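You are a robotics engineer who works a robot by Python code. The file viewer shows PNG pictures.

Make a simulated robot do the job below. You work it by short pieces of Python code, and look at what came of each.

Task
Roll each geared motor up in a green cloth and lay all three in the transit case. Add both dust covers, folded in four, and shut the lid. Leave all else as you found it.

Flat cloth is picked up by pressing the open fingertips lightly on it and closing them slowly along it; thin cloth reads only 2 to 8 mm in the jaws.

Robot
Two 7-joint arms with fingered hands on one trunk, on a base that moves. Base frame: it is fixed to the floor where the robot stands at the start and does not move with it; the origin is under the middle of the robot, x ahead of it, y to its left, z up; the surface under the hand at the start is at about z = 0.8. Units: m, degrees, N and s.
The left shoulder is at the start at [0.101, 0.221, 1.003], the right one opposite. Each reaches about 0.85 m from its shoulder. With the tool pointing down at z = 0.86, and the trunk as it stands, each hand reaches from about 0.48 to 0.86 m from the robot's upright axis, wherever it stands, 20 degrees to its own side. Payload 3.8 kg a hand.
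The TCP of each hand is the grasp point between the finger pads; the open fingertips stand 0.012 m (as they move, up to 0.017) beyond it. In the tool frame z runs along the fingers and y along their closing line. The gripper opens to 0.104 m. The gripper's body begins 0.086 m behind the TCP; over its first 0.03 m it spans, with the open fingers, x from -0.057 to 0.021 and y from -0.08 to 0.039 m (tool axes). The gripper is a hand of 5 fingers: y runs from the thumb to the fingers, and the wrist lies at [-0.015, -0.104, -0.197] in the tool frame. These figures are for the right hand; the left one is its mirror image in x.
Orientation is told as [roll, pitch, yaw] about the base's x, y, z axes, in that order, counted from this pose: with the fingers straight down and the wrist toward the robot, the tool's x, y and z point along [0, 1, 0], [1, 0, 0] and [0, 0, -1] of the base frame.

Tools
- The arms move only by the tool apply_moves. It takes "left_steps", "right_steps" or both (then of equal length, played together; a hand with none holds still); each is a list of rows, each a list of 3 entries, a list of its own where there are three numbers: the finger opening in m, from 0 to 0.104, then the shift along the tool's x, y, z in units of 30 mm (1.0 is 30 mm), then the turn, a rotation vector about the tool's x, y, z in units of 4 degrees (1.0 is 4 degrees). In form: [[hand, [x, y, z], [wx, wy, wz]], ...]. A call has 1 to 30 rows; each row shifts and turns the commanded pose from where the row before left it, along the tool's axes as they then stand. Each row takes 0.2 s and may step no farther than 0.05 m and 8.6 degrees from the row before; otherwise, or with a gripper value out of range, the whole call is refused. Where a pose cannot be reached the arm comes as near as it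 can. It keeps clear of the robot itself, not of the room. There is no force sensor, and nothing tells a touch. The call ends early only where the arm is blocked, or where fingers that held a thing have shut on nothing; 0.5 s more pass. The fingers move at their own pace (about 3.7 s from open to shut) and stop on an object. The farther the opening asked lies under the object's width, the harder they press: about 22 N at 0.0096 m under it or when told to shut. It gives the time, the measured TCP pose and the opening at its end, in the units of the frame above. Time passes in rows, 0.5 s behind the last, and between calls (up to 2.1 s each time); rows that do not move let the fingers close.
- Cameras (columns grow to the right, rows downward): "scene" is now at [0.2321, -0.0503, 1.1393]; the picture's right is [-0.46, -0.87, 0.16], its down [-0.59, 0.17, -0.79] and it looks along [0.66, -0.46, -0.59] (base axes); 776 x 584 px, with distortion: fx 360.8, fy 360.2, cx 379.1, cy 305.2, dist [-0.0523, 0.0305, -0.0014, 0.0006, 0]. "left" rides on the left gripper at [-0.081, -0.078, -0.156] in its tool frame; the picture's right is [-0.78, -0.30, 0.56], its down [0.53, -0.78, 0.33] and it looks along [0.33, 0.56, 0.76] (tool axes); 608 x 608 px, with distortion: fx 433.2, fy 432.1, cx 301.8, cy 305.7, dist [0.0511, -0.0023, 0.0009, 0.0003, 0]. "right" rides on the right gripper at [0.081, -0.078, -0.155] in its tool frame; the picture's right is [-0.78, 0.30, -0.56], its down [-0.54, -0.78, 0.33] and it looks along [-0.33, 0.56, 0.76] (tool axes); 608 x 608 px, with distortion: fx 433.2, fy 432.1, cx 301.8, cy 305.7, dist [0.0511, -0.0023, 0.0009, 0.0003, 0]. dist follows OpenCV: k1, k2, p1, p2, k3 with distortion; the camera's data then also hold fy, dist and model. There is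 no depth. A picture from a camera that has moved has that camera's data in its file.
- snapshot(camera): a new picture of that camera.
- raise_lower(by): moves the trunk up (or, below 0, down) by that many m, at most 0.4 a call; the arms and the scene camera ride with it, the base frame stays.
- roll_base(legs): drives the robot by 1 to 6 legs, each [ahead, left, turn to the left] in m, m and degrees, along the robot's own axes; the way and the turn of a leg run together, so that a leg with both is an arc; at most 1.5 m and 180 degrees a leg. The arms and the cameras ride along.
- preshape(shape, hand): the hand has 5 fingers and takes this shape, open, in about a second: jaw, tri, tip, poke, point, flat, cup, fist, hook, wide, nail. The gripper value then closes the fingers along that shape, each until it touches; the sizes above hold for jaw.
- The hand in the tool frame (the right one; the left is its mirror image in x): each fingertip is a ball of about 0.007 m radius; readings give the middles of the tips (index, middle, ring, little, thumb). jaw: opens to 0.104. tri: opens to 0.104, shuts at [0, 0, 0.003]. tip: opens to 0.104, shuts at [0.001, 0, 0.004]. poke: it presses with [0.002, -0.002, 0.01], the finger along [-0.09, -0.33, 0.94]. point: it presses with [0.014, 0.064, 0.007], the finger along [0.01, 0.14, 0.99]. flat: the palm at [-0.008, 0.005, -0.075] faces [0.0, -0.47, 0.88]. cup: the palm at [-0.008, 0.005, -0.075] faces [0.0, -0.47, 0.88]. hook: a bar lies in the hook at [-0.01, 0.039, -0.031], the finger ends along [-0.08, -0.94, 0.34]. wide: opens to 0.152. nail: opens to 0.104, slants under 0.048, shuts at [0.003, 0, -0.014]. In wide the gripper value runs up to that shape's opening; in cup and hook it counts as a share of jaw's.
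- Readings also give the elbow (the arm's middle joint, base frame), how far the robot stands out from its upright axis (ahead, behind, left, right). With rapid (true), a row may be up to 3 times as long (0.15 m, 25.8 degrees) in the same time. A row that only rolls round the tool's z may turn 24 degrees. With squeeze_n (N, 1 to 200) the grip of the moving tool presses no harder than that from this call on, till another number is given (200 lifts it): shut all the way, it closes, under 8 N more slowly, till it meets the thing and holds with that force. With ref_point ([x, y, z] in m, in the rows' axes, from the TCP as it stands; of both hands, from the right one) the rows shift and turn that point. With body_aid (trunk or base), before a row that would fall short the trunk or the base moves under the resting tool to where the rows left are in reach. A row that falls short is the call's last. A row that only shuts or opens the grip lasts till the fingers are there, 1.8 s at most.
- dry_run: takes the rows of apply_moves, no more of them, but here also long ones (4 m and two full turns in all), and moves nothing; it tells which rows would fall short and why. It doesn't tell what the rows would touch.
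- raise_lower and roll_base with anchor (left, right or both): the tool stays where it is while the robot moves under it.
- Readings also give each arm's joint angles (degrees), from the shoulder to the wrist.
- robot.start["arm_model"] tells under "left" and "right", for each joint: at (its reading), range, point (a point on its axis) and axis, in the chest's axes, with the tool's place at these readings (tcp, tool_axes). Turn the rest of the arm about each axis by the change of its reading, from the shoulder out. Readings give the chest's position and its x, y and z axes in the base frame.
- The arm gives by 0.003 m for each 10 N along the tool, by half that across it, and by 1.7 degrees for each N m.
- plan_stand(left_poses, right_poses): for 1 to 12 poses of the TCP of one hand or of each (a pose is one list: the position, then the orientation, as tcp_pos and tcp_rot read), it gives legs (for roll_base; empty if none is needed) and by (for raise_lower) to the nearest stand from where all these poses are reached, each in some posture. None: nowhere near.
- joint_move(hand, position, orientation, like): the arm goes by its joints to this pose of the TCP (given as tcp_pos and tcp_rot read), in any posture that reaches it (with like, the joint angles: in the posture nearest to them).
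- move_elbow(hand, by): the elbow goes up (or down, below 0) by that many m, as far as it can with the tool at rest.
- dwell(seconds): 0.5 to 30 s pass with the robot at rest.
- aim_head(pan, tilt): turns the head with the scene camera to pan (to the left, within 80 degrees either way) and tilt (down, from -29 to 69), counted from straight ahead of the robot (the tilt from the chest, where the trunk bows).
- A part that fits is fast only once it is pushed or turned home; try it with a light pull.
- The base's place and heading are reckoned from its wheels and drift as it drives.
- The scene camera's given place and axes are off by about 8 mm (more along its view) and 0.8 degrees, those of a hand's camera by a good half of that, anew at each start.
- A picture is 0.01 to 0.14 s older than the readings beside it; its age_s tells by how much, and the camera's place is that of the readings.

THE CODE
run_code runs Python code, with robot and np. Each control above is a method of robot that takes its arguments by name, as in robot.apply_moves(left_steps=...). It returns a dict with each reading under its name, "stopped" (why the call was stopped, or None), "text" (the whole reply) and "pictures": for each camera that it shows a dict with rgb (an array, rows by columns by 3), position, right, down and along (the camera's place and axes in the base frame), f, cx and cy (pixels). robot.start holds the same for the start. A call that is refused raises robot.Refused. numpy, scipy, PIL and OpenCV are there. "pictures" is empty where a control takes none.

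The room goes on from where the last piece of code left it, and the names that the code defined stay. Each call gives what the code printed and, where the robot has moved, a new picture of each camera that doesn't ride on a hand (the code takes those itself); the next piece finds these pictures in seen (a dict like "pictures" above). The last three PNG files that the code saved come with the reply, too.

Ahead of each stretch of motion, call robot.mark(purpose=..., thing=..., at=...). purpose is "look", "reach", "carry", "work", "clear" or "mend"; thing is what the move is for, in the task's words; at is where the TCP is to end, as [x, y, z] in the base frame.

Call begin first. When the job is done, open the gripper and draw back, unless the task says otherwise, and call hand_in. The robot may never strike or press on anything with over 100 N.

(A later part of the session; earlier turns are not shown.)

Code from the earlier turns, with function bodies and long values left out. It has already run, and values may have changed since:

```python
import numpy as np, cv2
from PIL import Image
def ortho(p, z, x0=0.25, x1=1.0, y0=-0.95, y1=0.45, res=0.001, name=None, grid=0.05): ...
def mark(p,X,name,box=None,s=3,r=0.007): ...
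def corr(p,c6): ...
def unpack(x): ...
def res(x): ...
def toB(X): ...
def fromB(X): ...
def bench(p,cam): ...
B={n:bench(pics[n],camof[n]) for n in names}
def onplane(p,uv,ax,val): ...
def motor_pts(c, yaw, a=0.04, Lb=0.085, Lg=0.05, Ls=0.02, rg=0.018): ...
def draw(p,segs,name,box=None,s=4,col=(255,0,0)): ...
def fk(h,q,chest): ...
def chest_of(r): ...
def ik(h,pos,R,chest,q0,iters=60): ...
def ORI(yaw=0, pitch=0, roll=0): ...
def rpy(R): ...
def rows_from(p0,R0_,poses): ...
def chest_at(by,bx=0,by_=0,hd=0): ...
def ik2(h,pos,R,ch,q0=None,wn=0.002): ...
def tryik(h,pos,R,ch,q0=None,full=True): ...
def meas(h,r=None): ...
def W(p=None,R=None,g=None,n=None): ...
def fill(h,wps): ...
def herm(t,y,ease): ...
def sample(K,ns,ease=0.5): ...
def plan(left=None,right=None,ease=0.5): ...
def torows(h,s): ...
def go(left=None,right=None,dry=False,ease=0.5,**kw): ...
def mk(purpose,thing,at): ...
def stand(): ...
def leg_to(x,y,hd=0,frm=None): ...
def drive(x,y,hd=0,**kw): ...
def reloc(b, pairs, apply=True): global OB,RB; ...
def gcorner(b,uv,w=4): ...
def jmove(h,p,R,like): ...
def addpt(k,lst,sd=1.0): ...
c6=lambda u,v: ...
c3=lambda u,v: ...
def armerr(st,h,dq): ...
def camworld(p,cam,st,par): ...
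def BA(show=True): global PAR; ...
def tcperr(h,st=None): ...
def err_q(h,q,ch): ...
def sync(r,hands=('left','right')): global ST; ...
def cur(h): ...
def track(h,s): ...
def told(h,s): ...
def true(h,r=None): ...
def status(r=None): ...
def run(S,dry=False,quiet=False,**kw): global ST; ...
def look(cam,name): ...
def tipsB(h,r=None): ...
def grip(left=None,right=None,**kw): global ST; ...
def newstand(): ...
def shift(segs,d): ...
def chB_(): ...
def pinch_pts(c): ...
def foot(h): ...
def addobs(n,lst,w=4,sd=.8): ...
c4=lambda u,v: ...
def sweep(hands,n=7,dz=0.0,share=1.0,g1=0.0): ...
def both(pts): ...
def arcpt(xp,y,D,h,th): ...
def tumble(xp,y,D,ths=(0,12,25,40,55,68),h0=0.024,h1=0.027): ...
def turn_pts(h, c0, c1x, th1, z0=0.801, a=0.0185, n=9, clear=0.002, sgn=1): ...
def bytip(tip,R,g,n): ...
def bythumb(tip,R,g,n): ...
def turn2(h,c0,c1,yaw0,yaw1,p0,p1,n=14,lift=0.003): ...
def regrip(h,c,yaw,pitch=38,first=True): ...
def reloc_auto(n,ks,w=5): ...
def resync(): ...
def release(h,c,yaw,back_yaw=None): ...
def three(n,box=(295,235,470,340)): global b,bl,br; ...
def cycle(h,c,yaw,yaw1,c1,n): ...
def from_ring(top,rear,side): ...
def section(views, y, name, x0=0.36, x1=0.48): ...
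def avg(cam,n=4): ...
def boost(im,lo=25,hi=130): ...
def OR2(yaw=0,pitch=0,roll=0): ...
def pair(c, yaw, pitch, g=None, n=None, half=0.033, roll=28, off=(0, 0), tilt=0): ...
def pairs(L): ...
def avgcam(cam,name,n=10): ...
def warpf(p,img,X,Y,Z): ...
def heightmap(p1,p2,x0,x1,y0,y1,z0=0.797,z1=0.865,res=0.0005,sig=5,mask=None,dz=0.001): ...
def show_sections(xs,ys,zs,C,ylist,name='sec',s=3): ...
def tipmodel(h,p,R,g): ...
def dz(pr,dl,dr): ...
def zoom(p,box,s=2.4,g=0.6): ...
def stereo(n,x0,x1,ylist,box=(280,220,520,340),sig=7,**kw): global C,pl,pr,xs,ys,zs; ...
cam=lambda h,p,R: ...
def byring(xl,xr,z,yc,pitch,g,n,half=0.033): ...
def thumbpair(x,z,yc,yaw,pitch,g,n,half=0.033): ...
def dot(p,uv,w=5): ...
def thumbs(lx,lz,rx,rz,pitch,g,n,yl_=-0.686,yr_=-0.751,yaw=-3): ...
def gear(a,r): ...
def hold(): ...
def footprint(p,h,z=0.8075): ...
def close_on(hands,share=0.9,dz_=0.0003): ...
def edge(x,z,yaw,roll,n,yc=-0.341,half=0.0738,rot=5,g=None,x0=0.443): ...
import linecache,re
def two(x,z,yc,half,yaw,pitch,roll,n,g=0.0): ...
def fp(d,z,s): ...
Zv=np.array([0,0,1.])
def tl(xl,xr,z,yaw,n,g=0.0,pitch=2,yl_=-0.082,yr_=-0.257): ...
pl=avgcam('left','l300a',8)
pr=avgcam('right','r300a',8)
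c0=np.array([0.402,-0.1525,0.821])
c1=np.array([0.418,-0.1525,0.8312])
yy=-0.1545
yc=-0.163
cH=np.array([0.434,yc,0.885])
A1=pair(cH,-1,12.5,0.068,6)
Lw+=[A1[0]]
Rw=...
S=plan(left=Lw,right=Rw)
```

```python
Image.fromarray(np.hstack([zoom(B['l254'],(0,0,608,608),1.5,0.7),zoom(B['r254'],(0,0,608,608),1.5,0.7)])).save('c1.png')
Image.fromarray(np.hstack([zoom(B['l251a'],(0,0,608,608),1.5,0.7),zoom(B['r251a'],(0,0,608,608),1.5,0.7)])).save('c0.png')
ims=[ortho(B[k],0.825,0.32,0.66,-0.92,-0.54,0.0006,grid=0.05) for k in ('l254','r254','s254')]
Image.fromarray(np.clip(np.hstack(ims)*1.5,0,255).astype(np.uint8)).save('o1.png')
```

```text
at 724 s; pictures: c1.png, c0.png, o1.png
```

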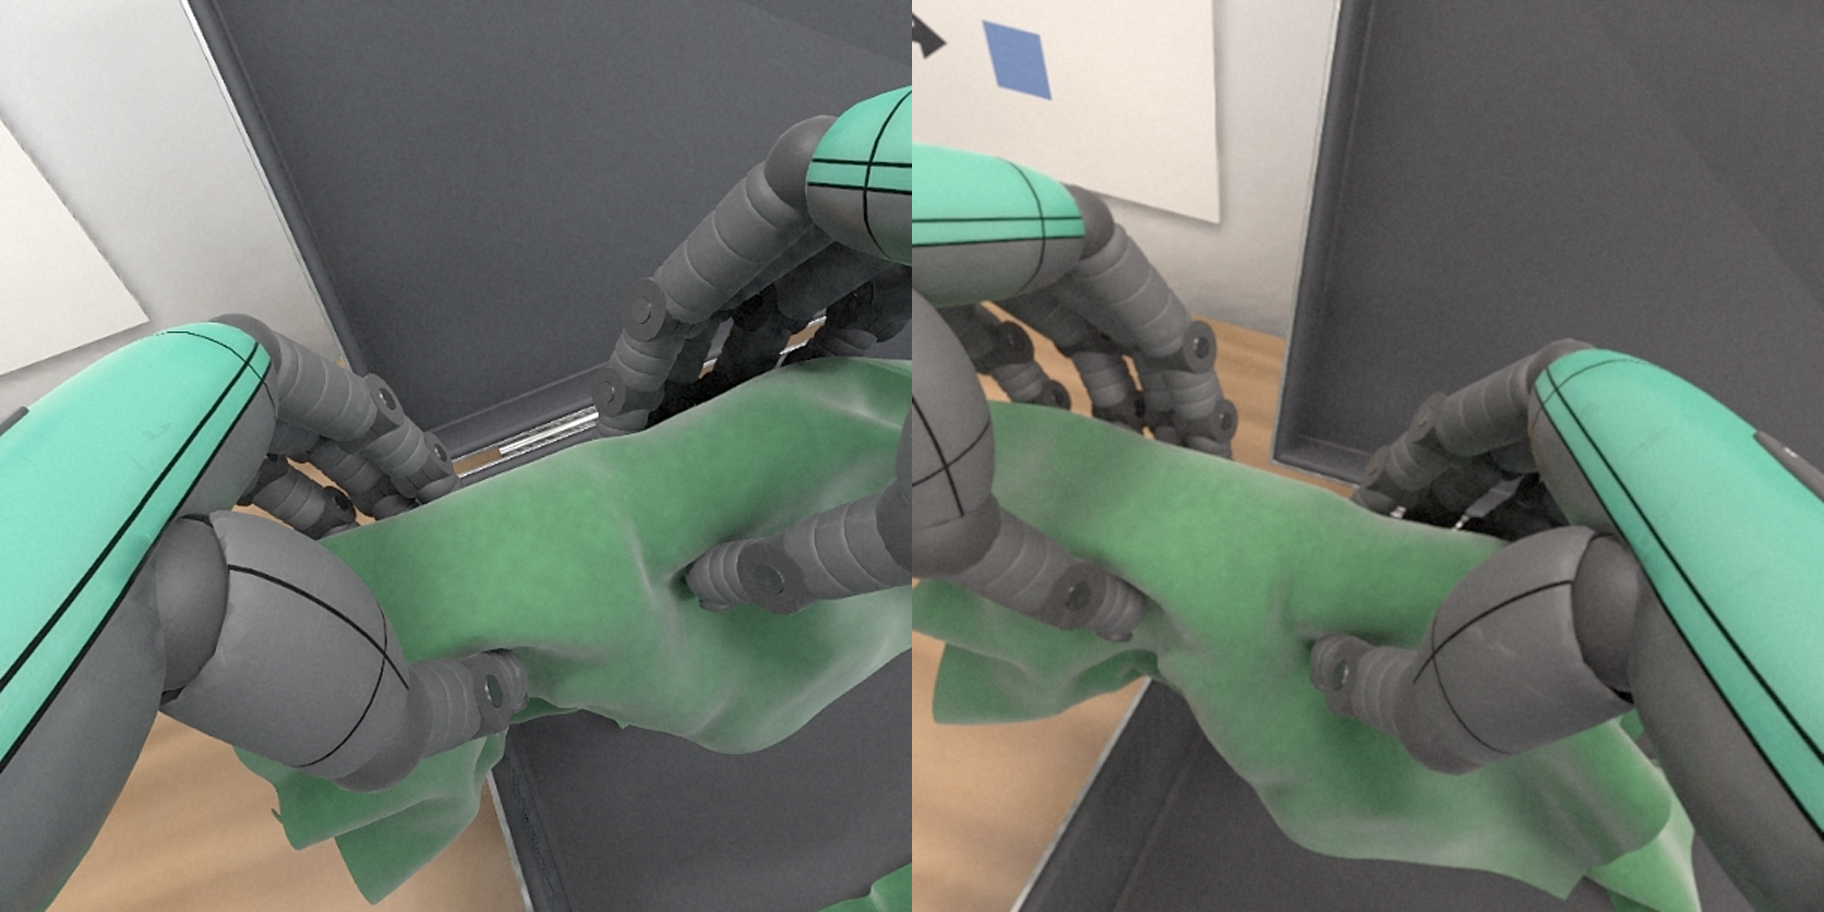

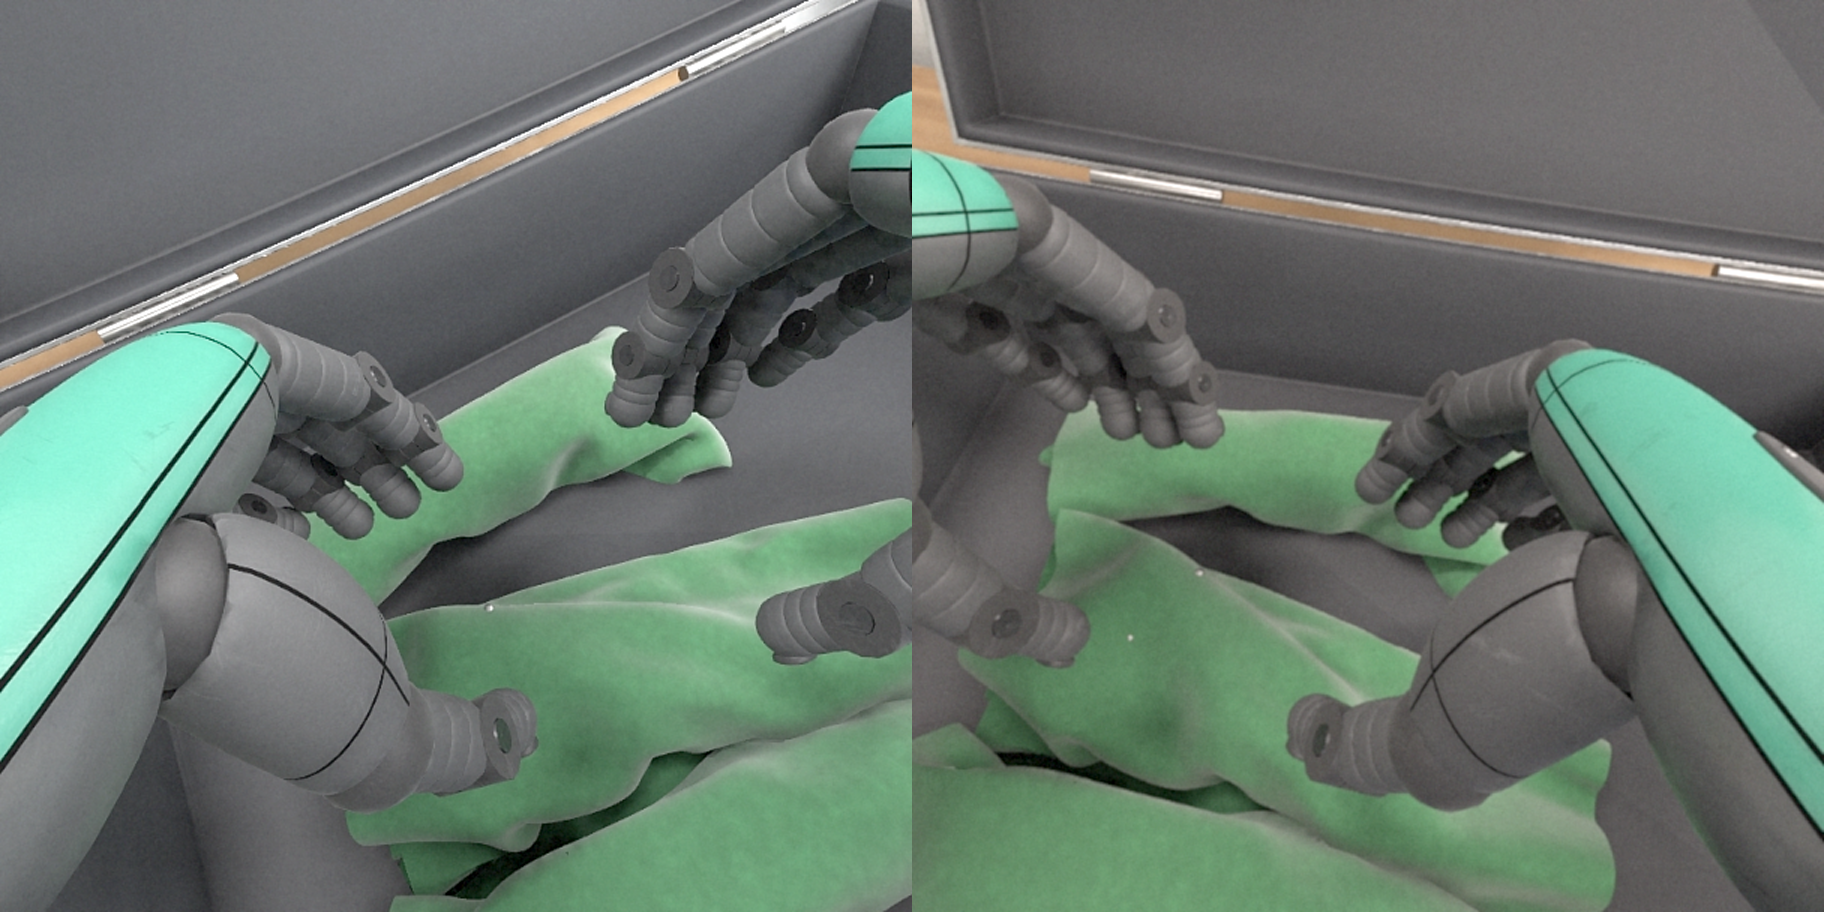

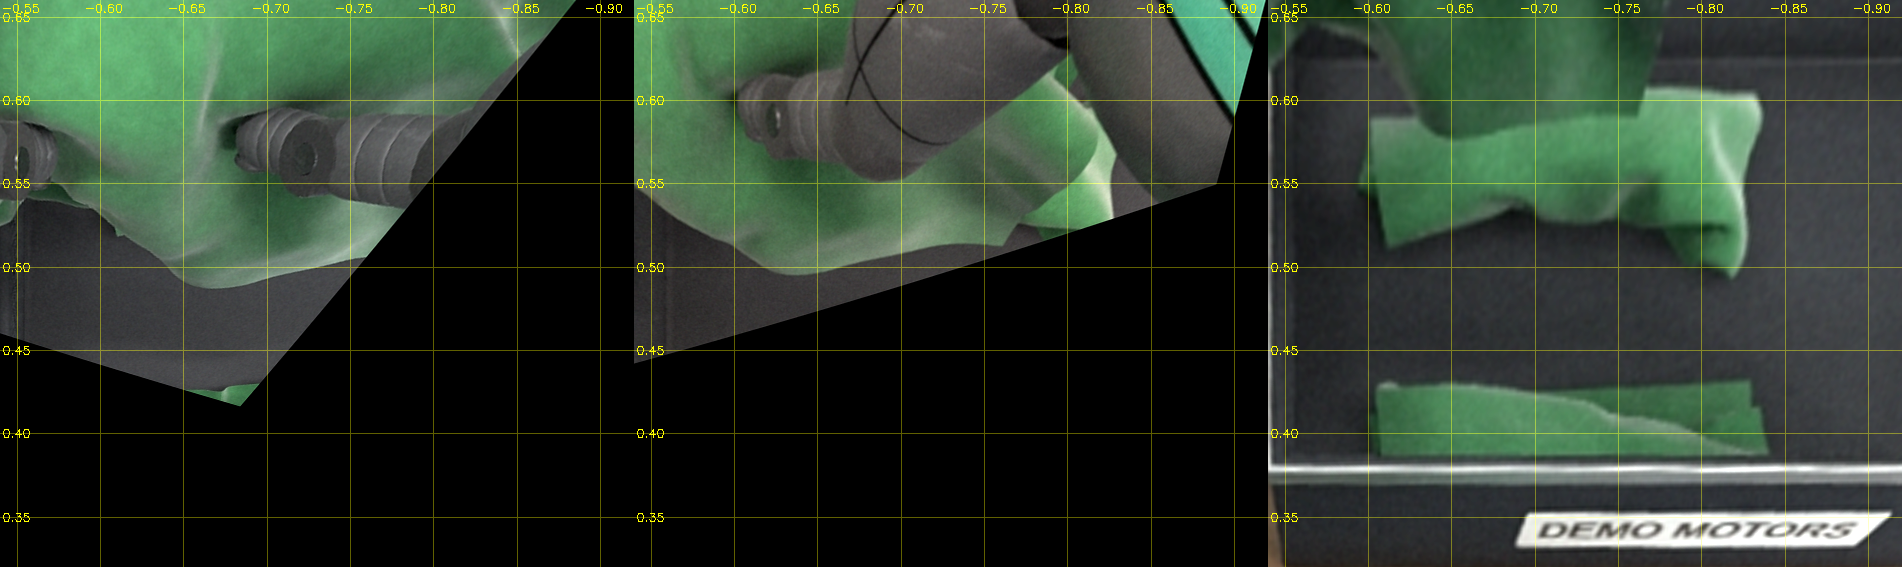

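```python
mk('mend','geared motor in green cloth',[0.405,-0.695,0.955])
(bx,by),_=stand()
S=plan(left=[W([0.42,by+0.018,0.935],OR2(-4,2,-16),0.062,4),W([0.412,by+0.005,0.958],ORI(-8,-12,-4),0.06,4)],right=[W([0.43,by-0.085,0.945],OR2(0,8,28),0.06,4),W([0.415,by-0.15,0.975],OR2(0,-4,28),0.06,4)])
print('cam gap',np.round([np.linalg.norm(cam('left',*a[:2])-cam('right',*c_[:2])) for a,c_ in zip(S['left'],S['right'])],3))
assert run(S,dry=True); run(S,quiet=True)
r=drive(-0.04,-0.70,0)
b=look('scene','s304'); reloc_auto('s304',['Knl','Knr','pbl','pbr','tfl'],w=5); print(stand()); status()
stereo(304,0.335,0.47,[-0.65,-0.68,-0.71,-0.74,-0.77,-0.80],box=(280,200,520,360),z1=0.875)
```

```text
cam gap [0.068 0.069 0.072 0.075 0.081 0.089 0.095 0.097]
8 rows: every row is in reach
stand (array([-0.04343535, -0.69506556]), np.float64(-0.20566326813919034)) None 729.2
['Knl', 'Knr', 'pbr']
reloc mm [ 4.8 -7.5] deg 0.27 res [ 0.4  0.4 -0.5 -0.   0.1 -0.5]
(array([-0.03871034, -0.70301139]), np.float64(0.06449020553706042))
left B [ 0.4081 -0.6994  0.9589] lag [0. 0. 0.] ang 0.0 w 0.0601 q [  97   32 -103  110   63  -68   78] elb [ 0.25 -0.35  1.24]
right B [ 0.4143 -0.8537  0.9748] lag [0. 0. 0.] ang 0.0 w 0.0594 q [  90   73 -101  124   62  -40   73] elb [ 0.1  -1.2   1.21]
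t 729.2 stopped None
at 729 s; pictures: scene, c0.png, c1.png, sec.png
```

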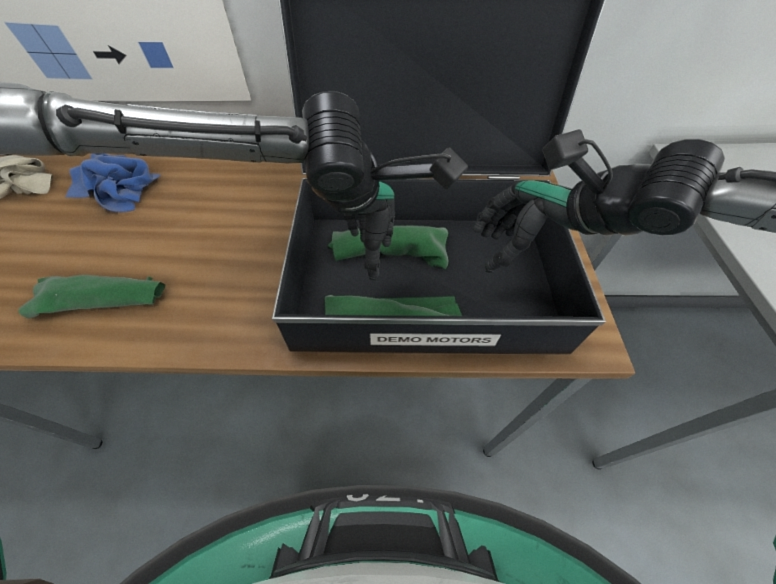

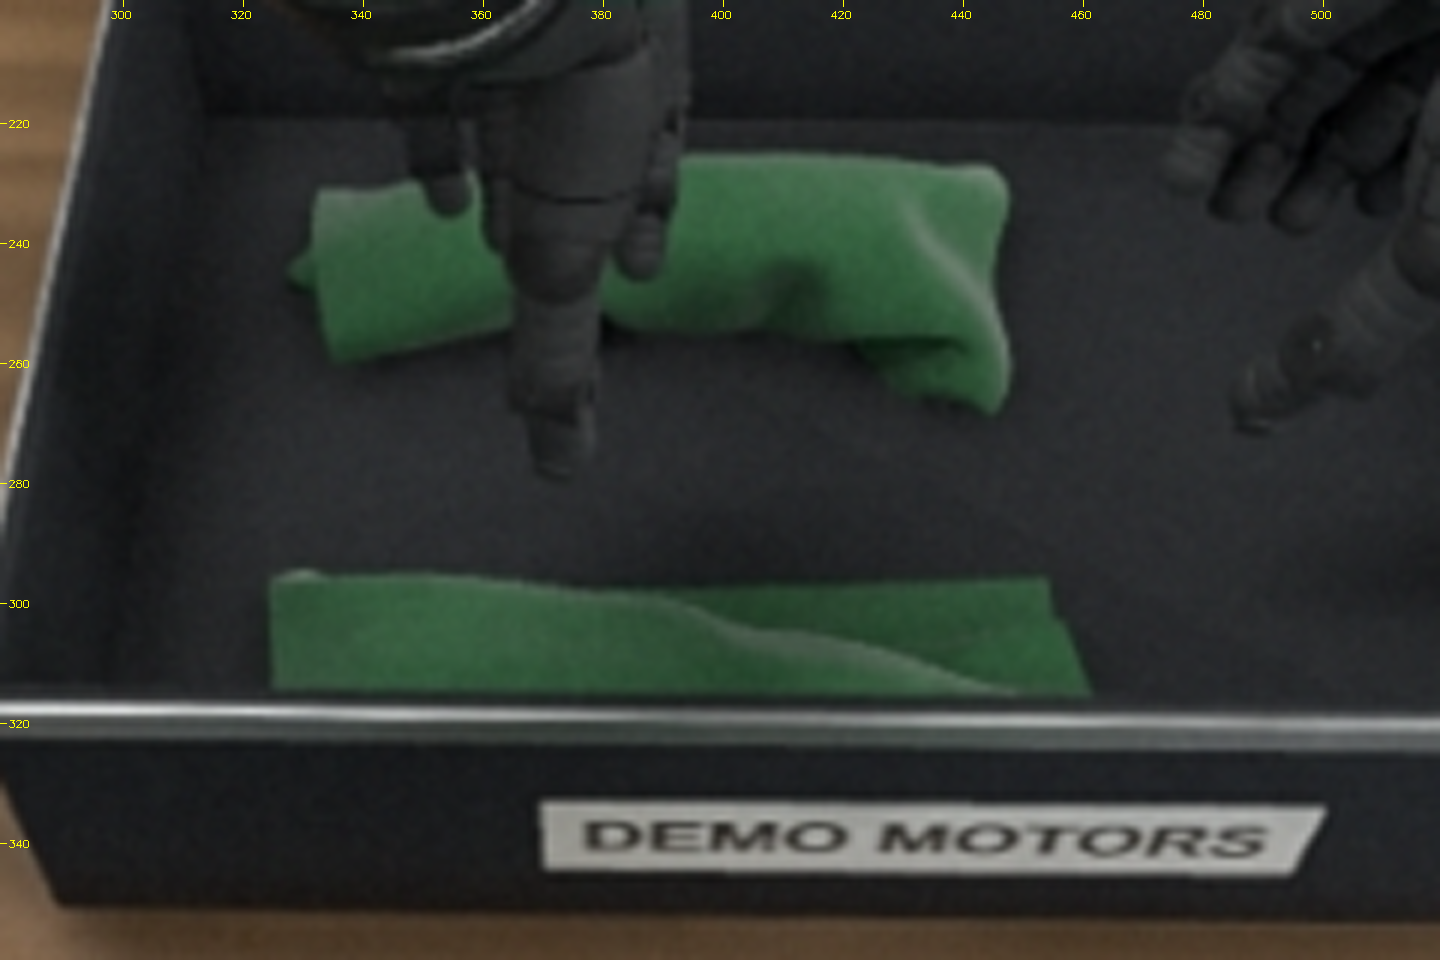

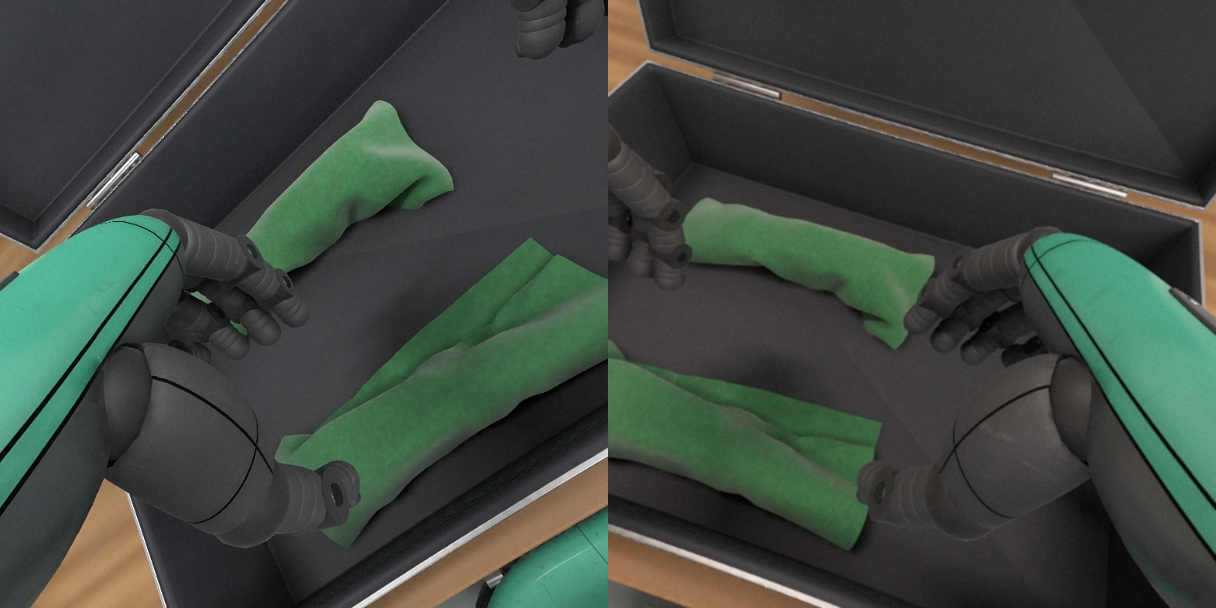

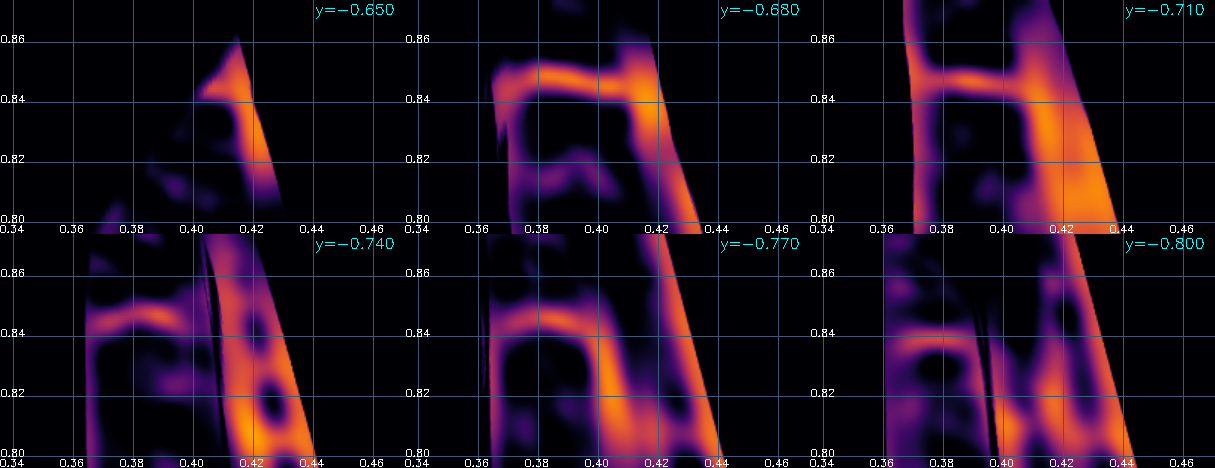

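```python
Image.fromarray(zoom(pl,(260,210,608,560),3.6,0.65)).save('z1.png'); Image.fromarray(zoom(pr,(0,330,300,570),4.4,0.65)).save('z2.png')
ims=[ortho(p,0.81,0.33,0.48,-0.88,-0.58,0.0003,grid=0.02) for p in (pl,pr)]
Image.fromarray(np.clip(np.vstack(ims)*1.5,0,255).astype(np.uint8)).save('o1.png')
```

```text
at 729 s; pictures: z1.png, z2.png, o1.png
```

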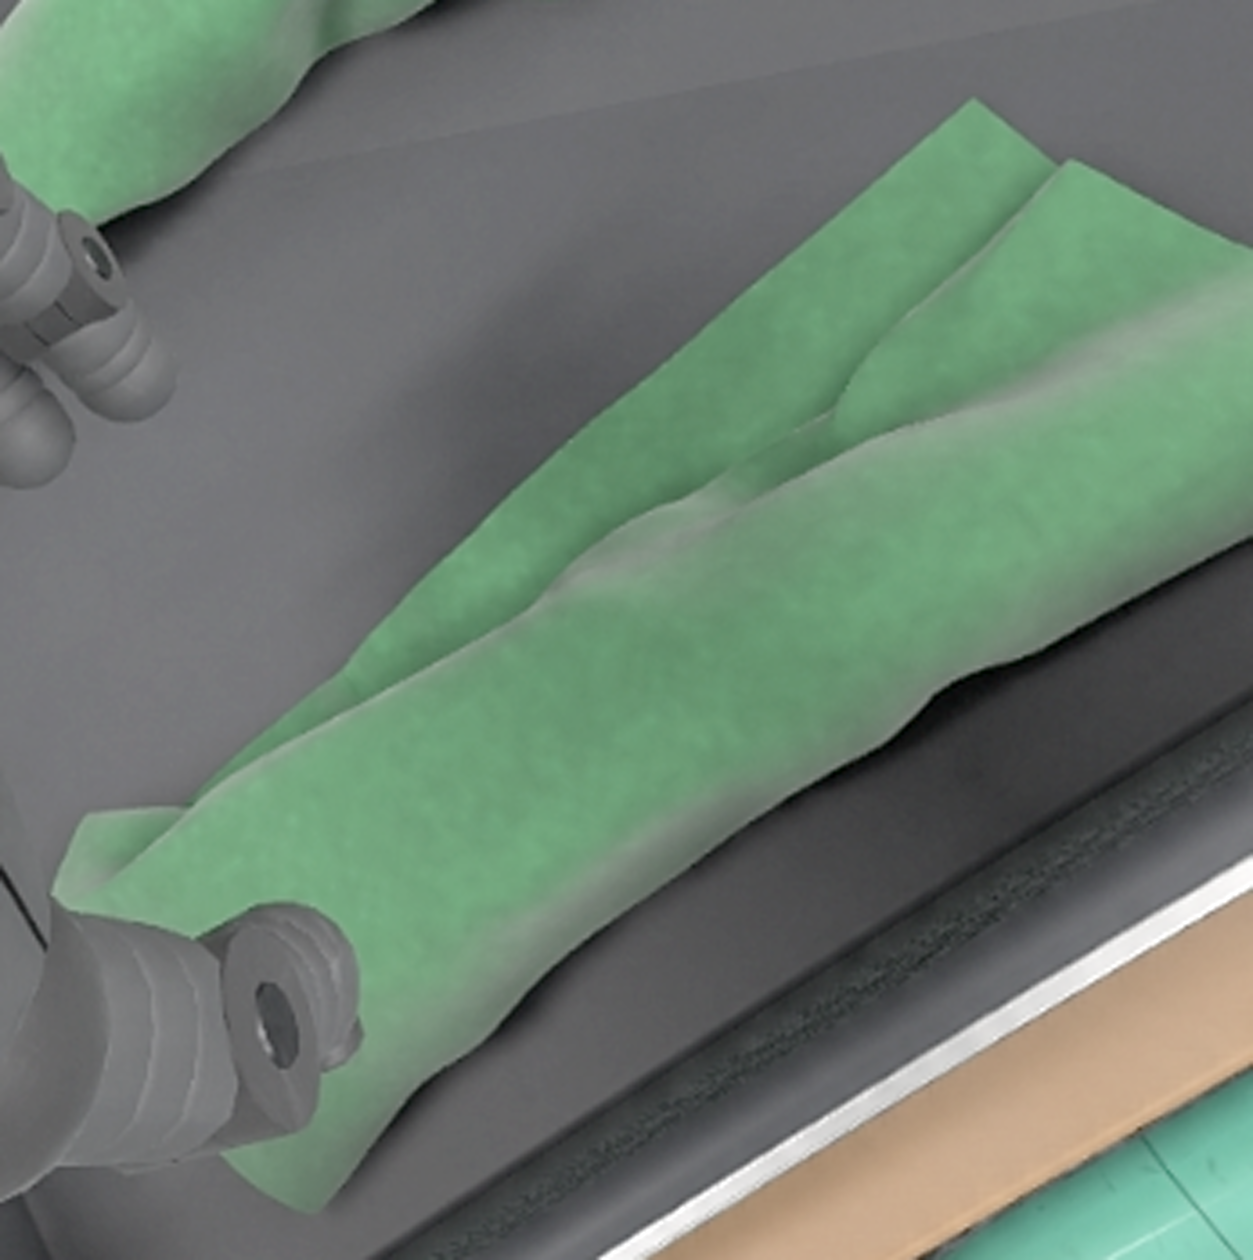

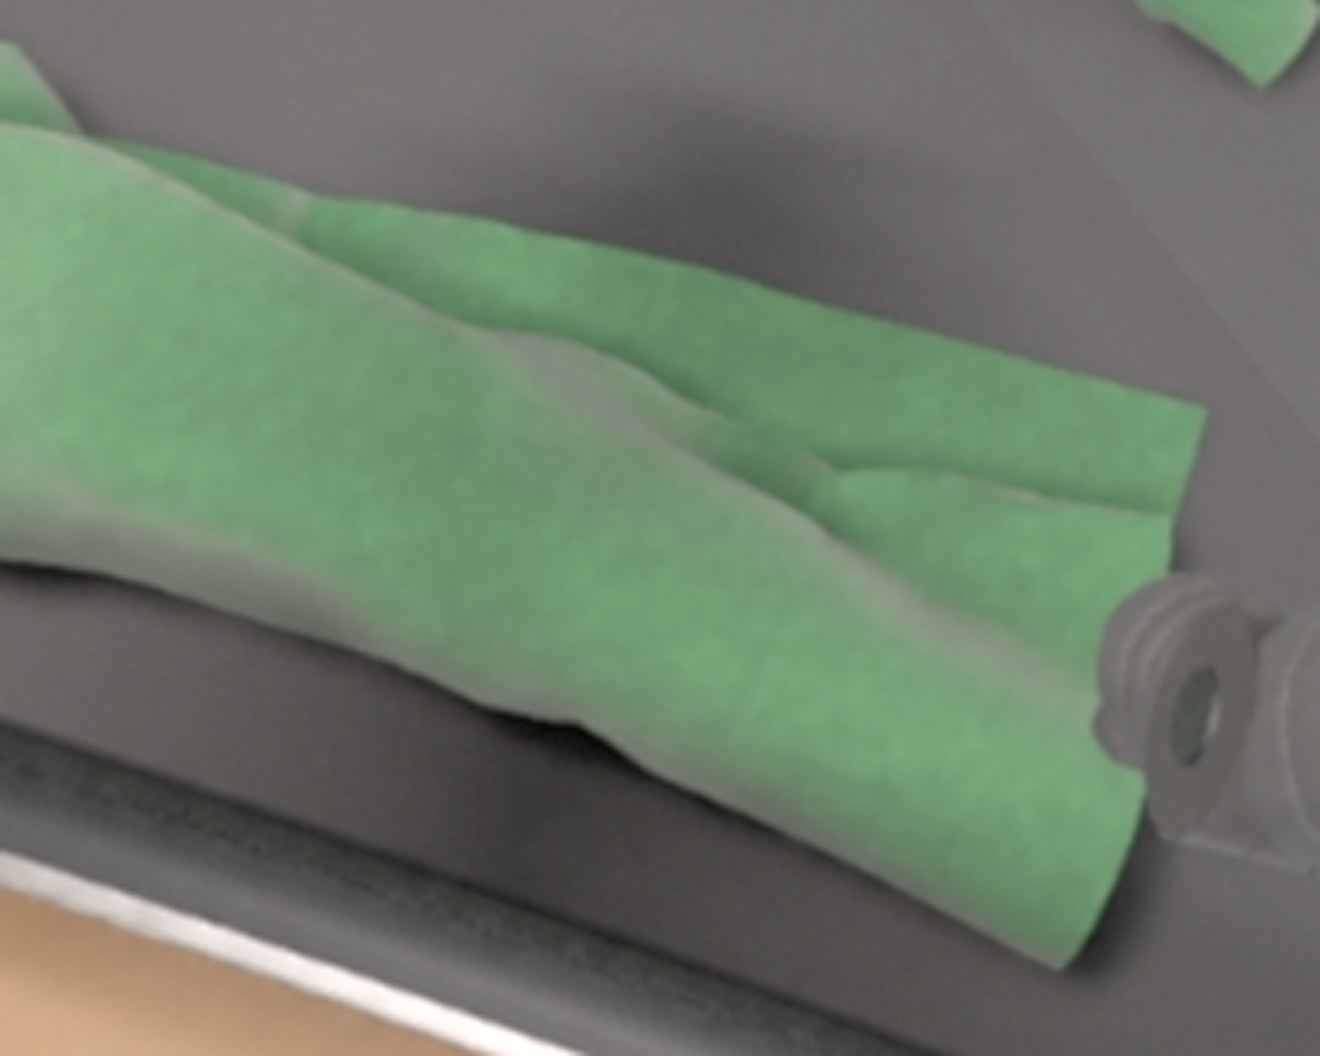

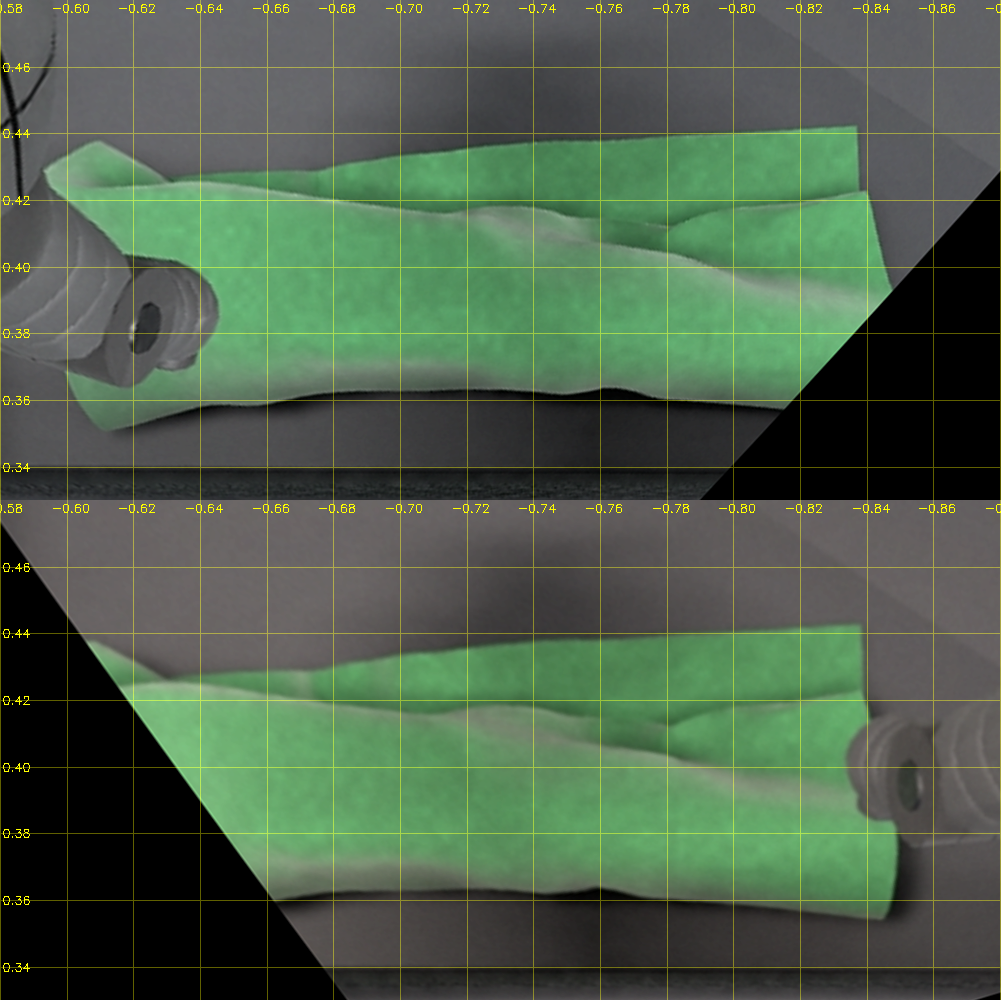

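```python
print([k for k in B if re.fullmatch(r'[lr](3[6-9]|4\d|5[0-2])a?',k)])
Image.fromarray(np.vstack([np.hstack([B[k]['rgb'] for k in ('l218','l219','l220')]),np.hstack([B[k]['rgb'] for k in ('l221','l223','l226')])])).save('c0.png')
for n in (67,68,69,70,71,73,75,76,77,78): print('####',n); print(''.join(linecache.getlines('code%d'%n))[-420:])
```

```text
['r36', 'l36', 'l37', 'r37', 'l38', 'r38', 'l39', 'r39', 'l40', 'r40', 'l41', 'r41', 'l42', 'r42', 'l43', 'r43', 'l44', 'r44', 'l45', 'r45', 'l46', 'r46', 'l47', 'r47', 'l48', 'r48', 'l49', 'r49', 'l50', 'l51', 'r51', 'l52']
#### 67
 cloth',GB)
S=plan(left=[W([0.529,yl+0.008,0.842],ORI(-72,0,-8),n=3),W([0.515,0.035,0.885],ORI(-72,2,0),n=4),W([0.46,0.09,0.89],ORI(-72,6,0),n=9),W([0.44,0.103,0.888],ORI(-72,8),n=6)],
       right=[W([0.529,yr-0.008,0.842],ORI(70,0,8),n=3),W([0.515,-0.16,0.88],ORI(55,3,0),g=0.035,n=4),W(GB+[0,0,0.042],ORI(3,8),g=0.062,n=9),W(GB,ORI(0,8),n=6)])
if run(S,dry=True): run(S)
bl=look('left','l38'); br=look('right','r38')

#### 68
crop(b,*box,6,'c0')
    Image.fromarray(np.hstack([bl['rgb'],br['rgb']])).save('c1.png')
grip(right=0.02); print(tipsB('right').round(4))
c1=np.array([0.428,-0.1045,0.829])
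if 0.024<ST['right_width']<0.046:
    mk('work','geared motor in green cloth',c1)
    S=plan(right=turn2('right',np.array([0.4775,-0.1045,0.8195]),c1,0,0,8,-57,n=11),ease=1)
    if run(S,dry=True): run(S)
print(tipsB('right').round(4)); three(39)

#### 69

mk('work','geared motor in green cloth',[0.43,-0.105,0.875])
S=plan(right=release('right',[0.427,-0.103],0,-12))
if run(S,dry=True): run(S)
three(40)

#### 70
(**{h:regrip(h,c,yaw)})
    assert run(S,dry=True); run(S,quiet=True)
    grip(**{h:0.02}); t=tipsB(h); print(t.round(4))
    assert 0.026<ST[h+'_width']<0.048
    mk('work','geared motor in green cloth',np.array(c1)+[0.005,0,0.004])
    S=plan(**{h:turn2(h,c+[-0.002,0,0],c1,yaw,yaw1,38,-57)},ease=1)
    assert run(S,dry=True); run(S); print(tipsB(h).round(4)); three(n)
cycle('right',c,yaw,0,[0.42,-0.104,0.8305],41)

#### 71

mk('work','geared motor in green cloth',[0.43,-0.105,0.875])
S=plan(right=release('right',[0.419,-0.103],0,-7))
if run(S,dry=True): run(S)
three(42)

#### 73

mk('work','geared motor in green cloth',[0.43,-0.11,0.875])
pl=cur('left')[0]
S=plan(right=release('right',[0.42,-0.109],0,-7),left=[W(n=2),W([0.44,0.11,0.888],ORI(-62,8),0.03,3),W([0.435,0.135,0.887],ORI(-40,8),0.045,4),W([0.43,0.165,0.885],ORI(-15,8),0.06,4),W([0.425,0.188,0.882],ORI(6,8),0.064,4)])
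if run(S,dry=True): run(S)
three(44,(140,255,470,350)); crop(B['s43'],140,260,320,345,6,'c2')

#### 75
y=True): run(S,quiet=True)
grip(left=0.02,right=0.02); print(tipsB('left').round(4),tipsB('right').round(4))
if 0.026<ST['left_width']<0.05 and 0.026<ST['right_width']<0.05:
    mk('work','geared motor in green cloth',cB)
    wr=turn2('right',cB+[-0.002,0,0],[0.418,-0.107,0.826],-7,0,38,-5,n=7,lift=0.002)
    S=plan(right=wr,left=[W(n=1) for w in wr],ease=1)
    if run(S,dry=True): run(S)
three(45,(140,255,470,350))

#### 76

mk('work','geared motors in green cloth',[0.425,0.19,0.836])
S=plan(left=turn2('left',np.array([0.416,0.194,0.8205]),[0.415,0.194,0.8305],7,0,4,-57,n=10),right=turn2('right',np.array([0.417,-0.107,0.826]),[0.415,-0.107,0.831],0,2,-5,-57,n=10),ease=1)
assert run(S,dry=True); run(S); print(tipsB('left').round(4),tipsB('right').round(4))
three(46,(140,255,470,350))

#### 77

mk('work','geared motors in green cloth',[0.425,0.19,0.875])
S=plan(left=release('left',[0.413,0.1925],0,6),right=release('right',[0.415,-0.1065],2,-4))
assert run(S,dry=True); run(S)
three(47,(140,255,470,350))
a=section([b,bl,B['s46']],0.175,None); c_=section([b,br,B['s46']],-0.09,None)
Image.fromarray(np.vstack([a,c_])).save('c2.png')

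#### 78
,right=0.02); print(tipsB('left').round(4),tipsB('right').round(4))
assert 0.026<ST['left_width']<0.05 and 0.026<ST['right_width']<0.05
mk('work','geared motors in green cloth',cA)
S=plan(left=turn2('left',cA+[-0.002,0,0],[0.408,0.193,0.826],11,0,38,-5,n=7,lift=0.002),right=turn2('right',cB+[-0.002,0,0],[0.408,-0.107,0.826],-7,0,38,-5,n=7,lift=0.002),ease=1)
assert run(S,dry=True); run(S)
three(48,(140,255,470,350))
at 729 s; pictures: c0.png
```

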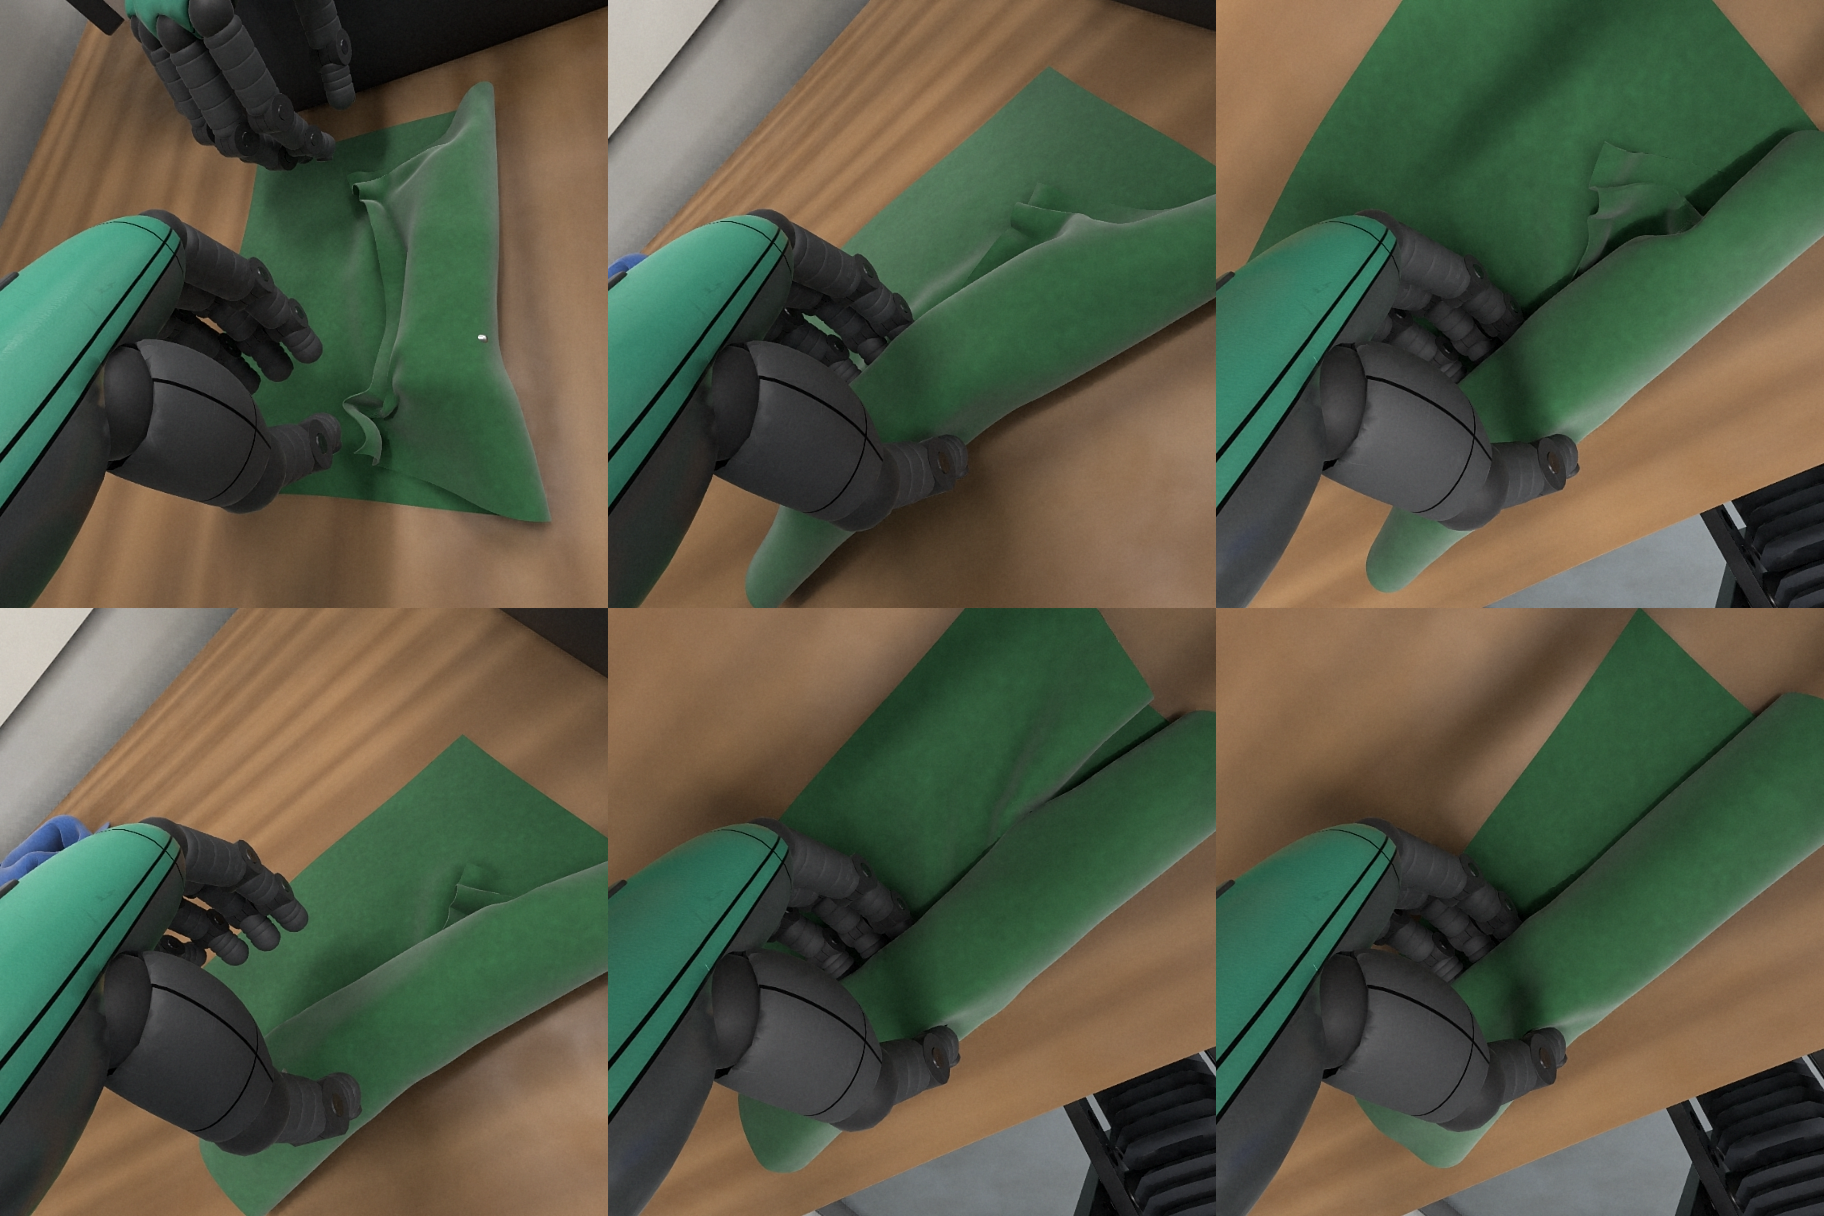

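```python
yw=-3.0; yC=-0.7025
R1=ORI(yw,-22); u_=np.array([np.cos(np.radians(yw)),np.sin(np.radians(yw)),0]); cc=np.array([0.390,yC,0])
mk('mend','geared motor in green cloth',[0.391,yC,0.83])
Lw=[bytip(cc+u_*0.040+Zv*0.885,ORI(yw,-21),0.058,4),bytip(cc+u_*0.035+Zv*0.835,R1,0.056,4),bytip(cc+u_*0.034+Zv*0.8175,R1,0.054,3),bytip(cc+u_*0.027+Zv*0.817,R1,0.042,3)]
S=plan(left=Lw)
for i in (3,7,10,13): p,R,g=S['left'][i]; print(p.round(4),tipmodel('left',p,R,g)[[0,4]].round(4).tolist(),(p+R@np.array([0,-0.056,-0.05])).round(3),(p+R@np.array([0,-0.08,-0.086])).round(3))
assert run(S,dry=True); run(S); three(305,(280,200,520,360))
```

```text
[ 0.3978 -0.7029  0.9016] [[0.4296, -0.7106, 0.885], [0.3624, -0.7011, 0.912]] [ 0.363 -0.701  0.968] [ 0.354 -0.701  1.011]
[ 0.394  -0.7027  0.8518] [[0.4246, -0.7103, 0.835], [0.3598, -0.7009, 0.8624]] [ 0.361 -0.701  0.919] [ 0.352 -0.701  0.962]
[ 0.394  -0.7027  0.8339] [[0.4236, -0.7103, 0.8175], [0.3606, -0.701, 0.8442]] [ 0.361 -0.701  0.901] [ 0.352 -0.701  0.944]
[ 0.3925 -0.7026  0.8312] [[0.4166, -0.7099, 0.817], [0.3647, -0.7012, 0.8392]] [ 0.359 -0.701  0.899] [ 0.351 -0.7    0.941]
14 rows: every row is in reach
left B [ 0.3928 -0.7014  0.8327] lag [0.2 1.  1.5] ang 0.4 w 0.0422 q [  85   23 -108   94   64  -65   78] elb [ 0.26 -0.4   1.18]
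right B [ 0.4139 -0.852   0.9752] lag [-0.4  1.8  0.4] ang 0.1 w 0.0594 q [  90   73 -101  124   62  -40   73] elb [ 0.1  -1.2   1.21]
t 732.5 stopped None
at 734 s; pictures: scene, s305.png, c0.png, c1.png
```

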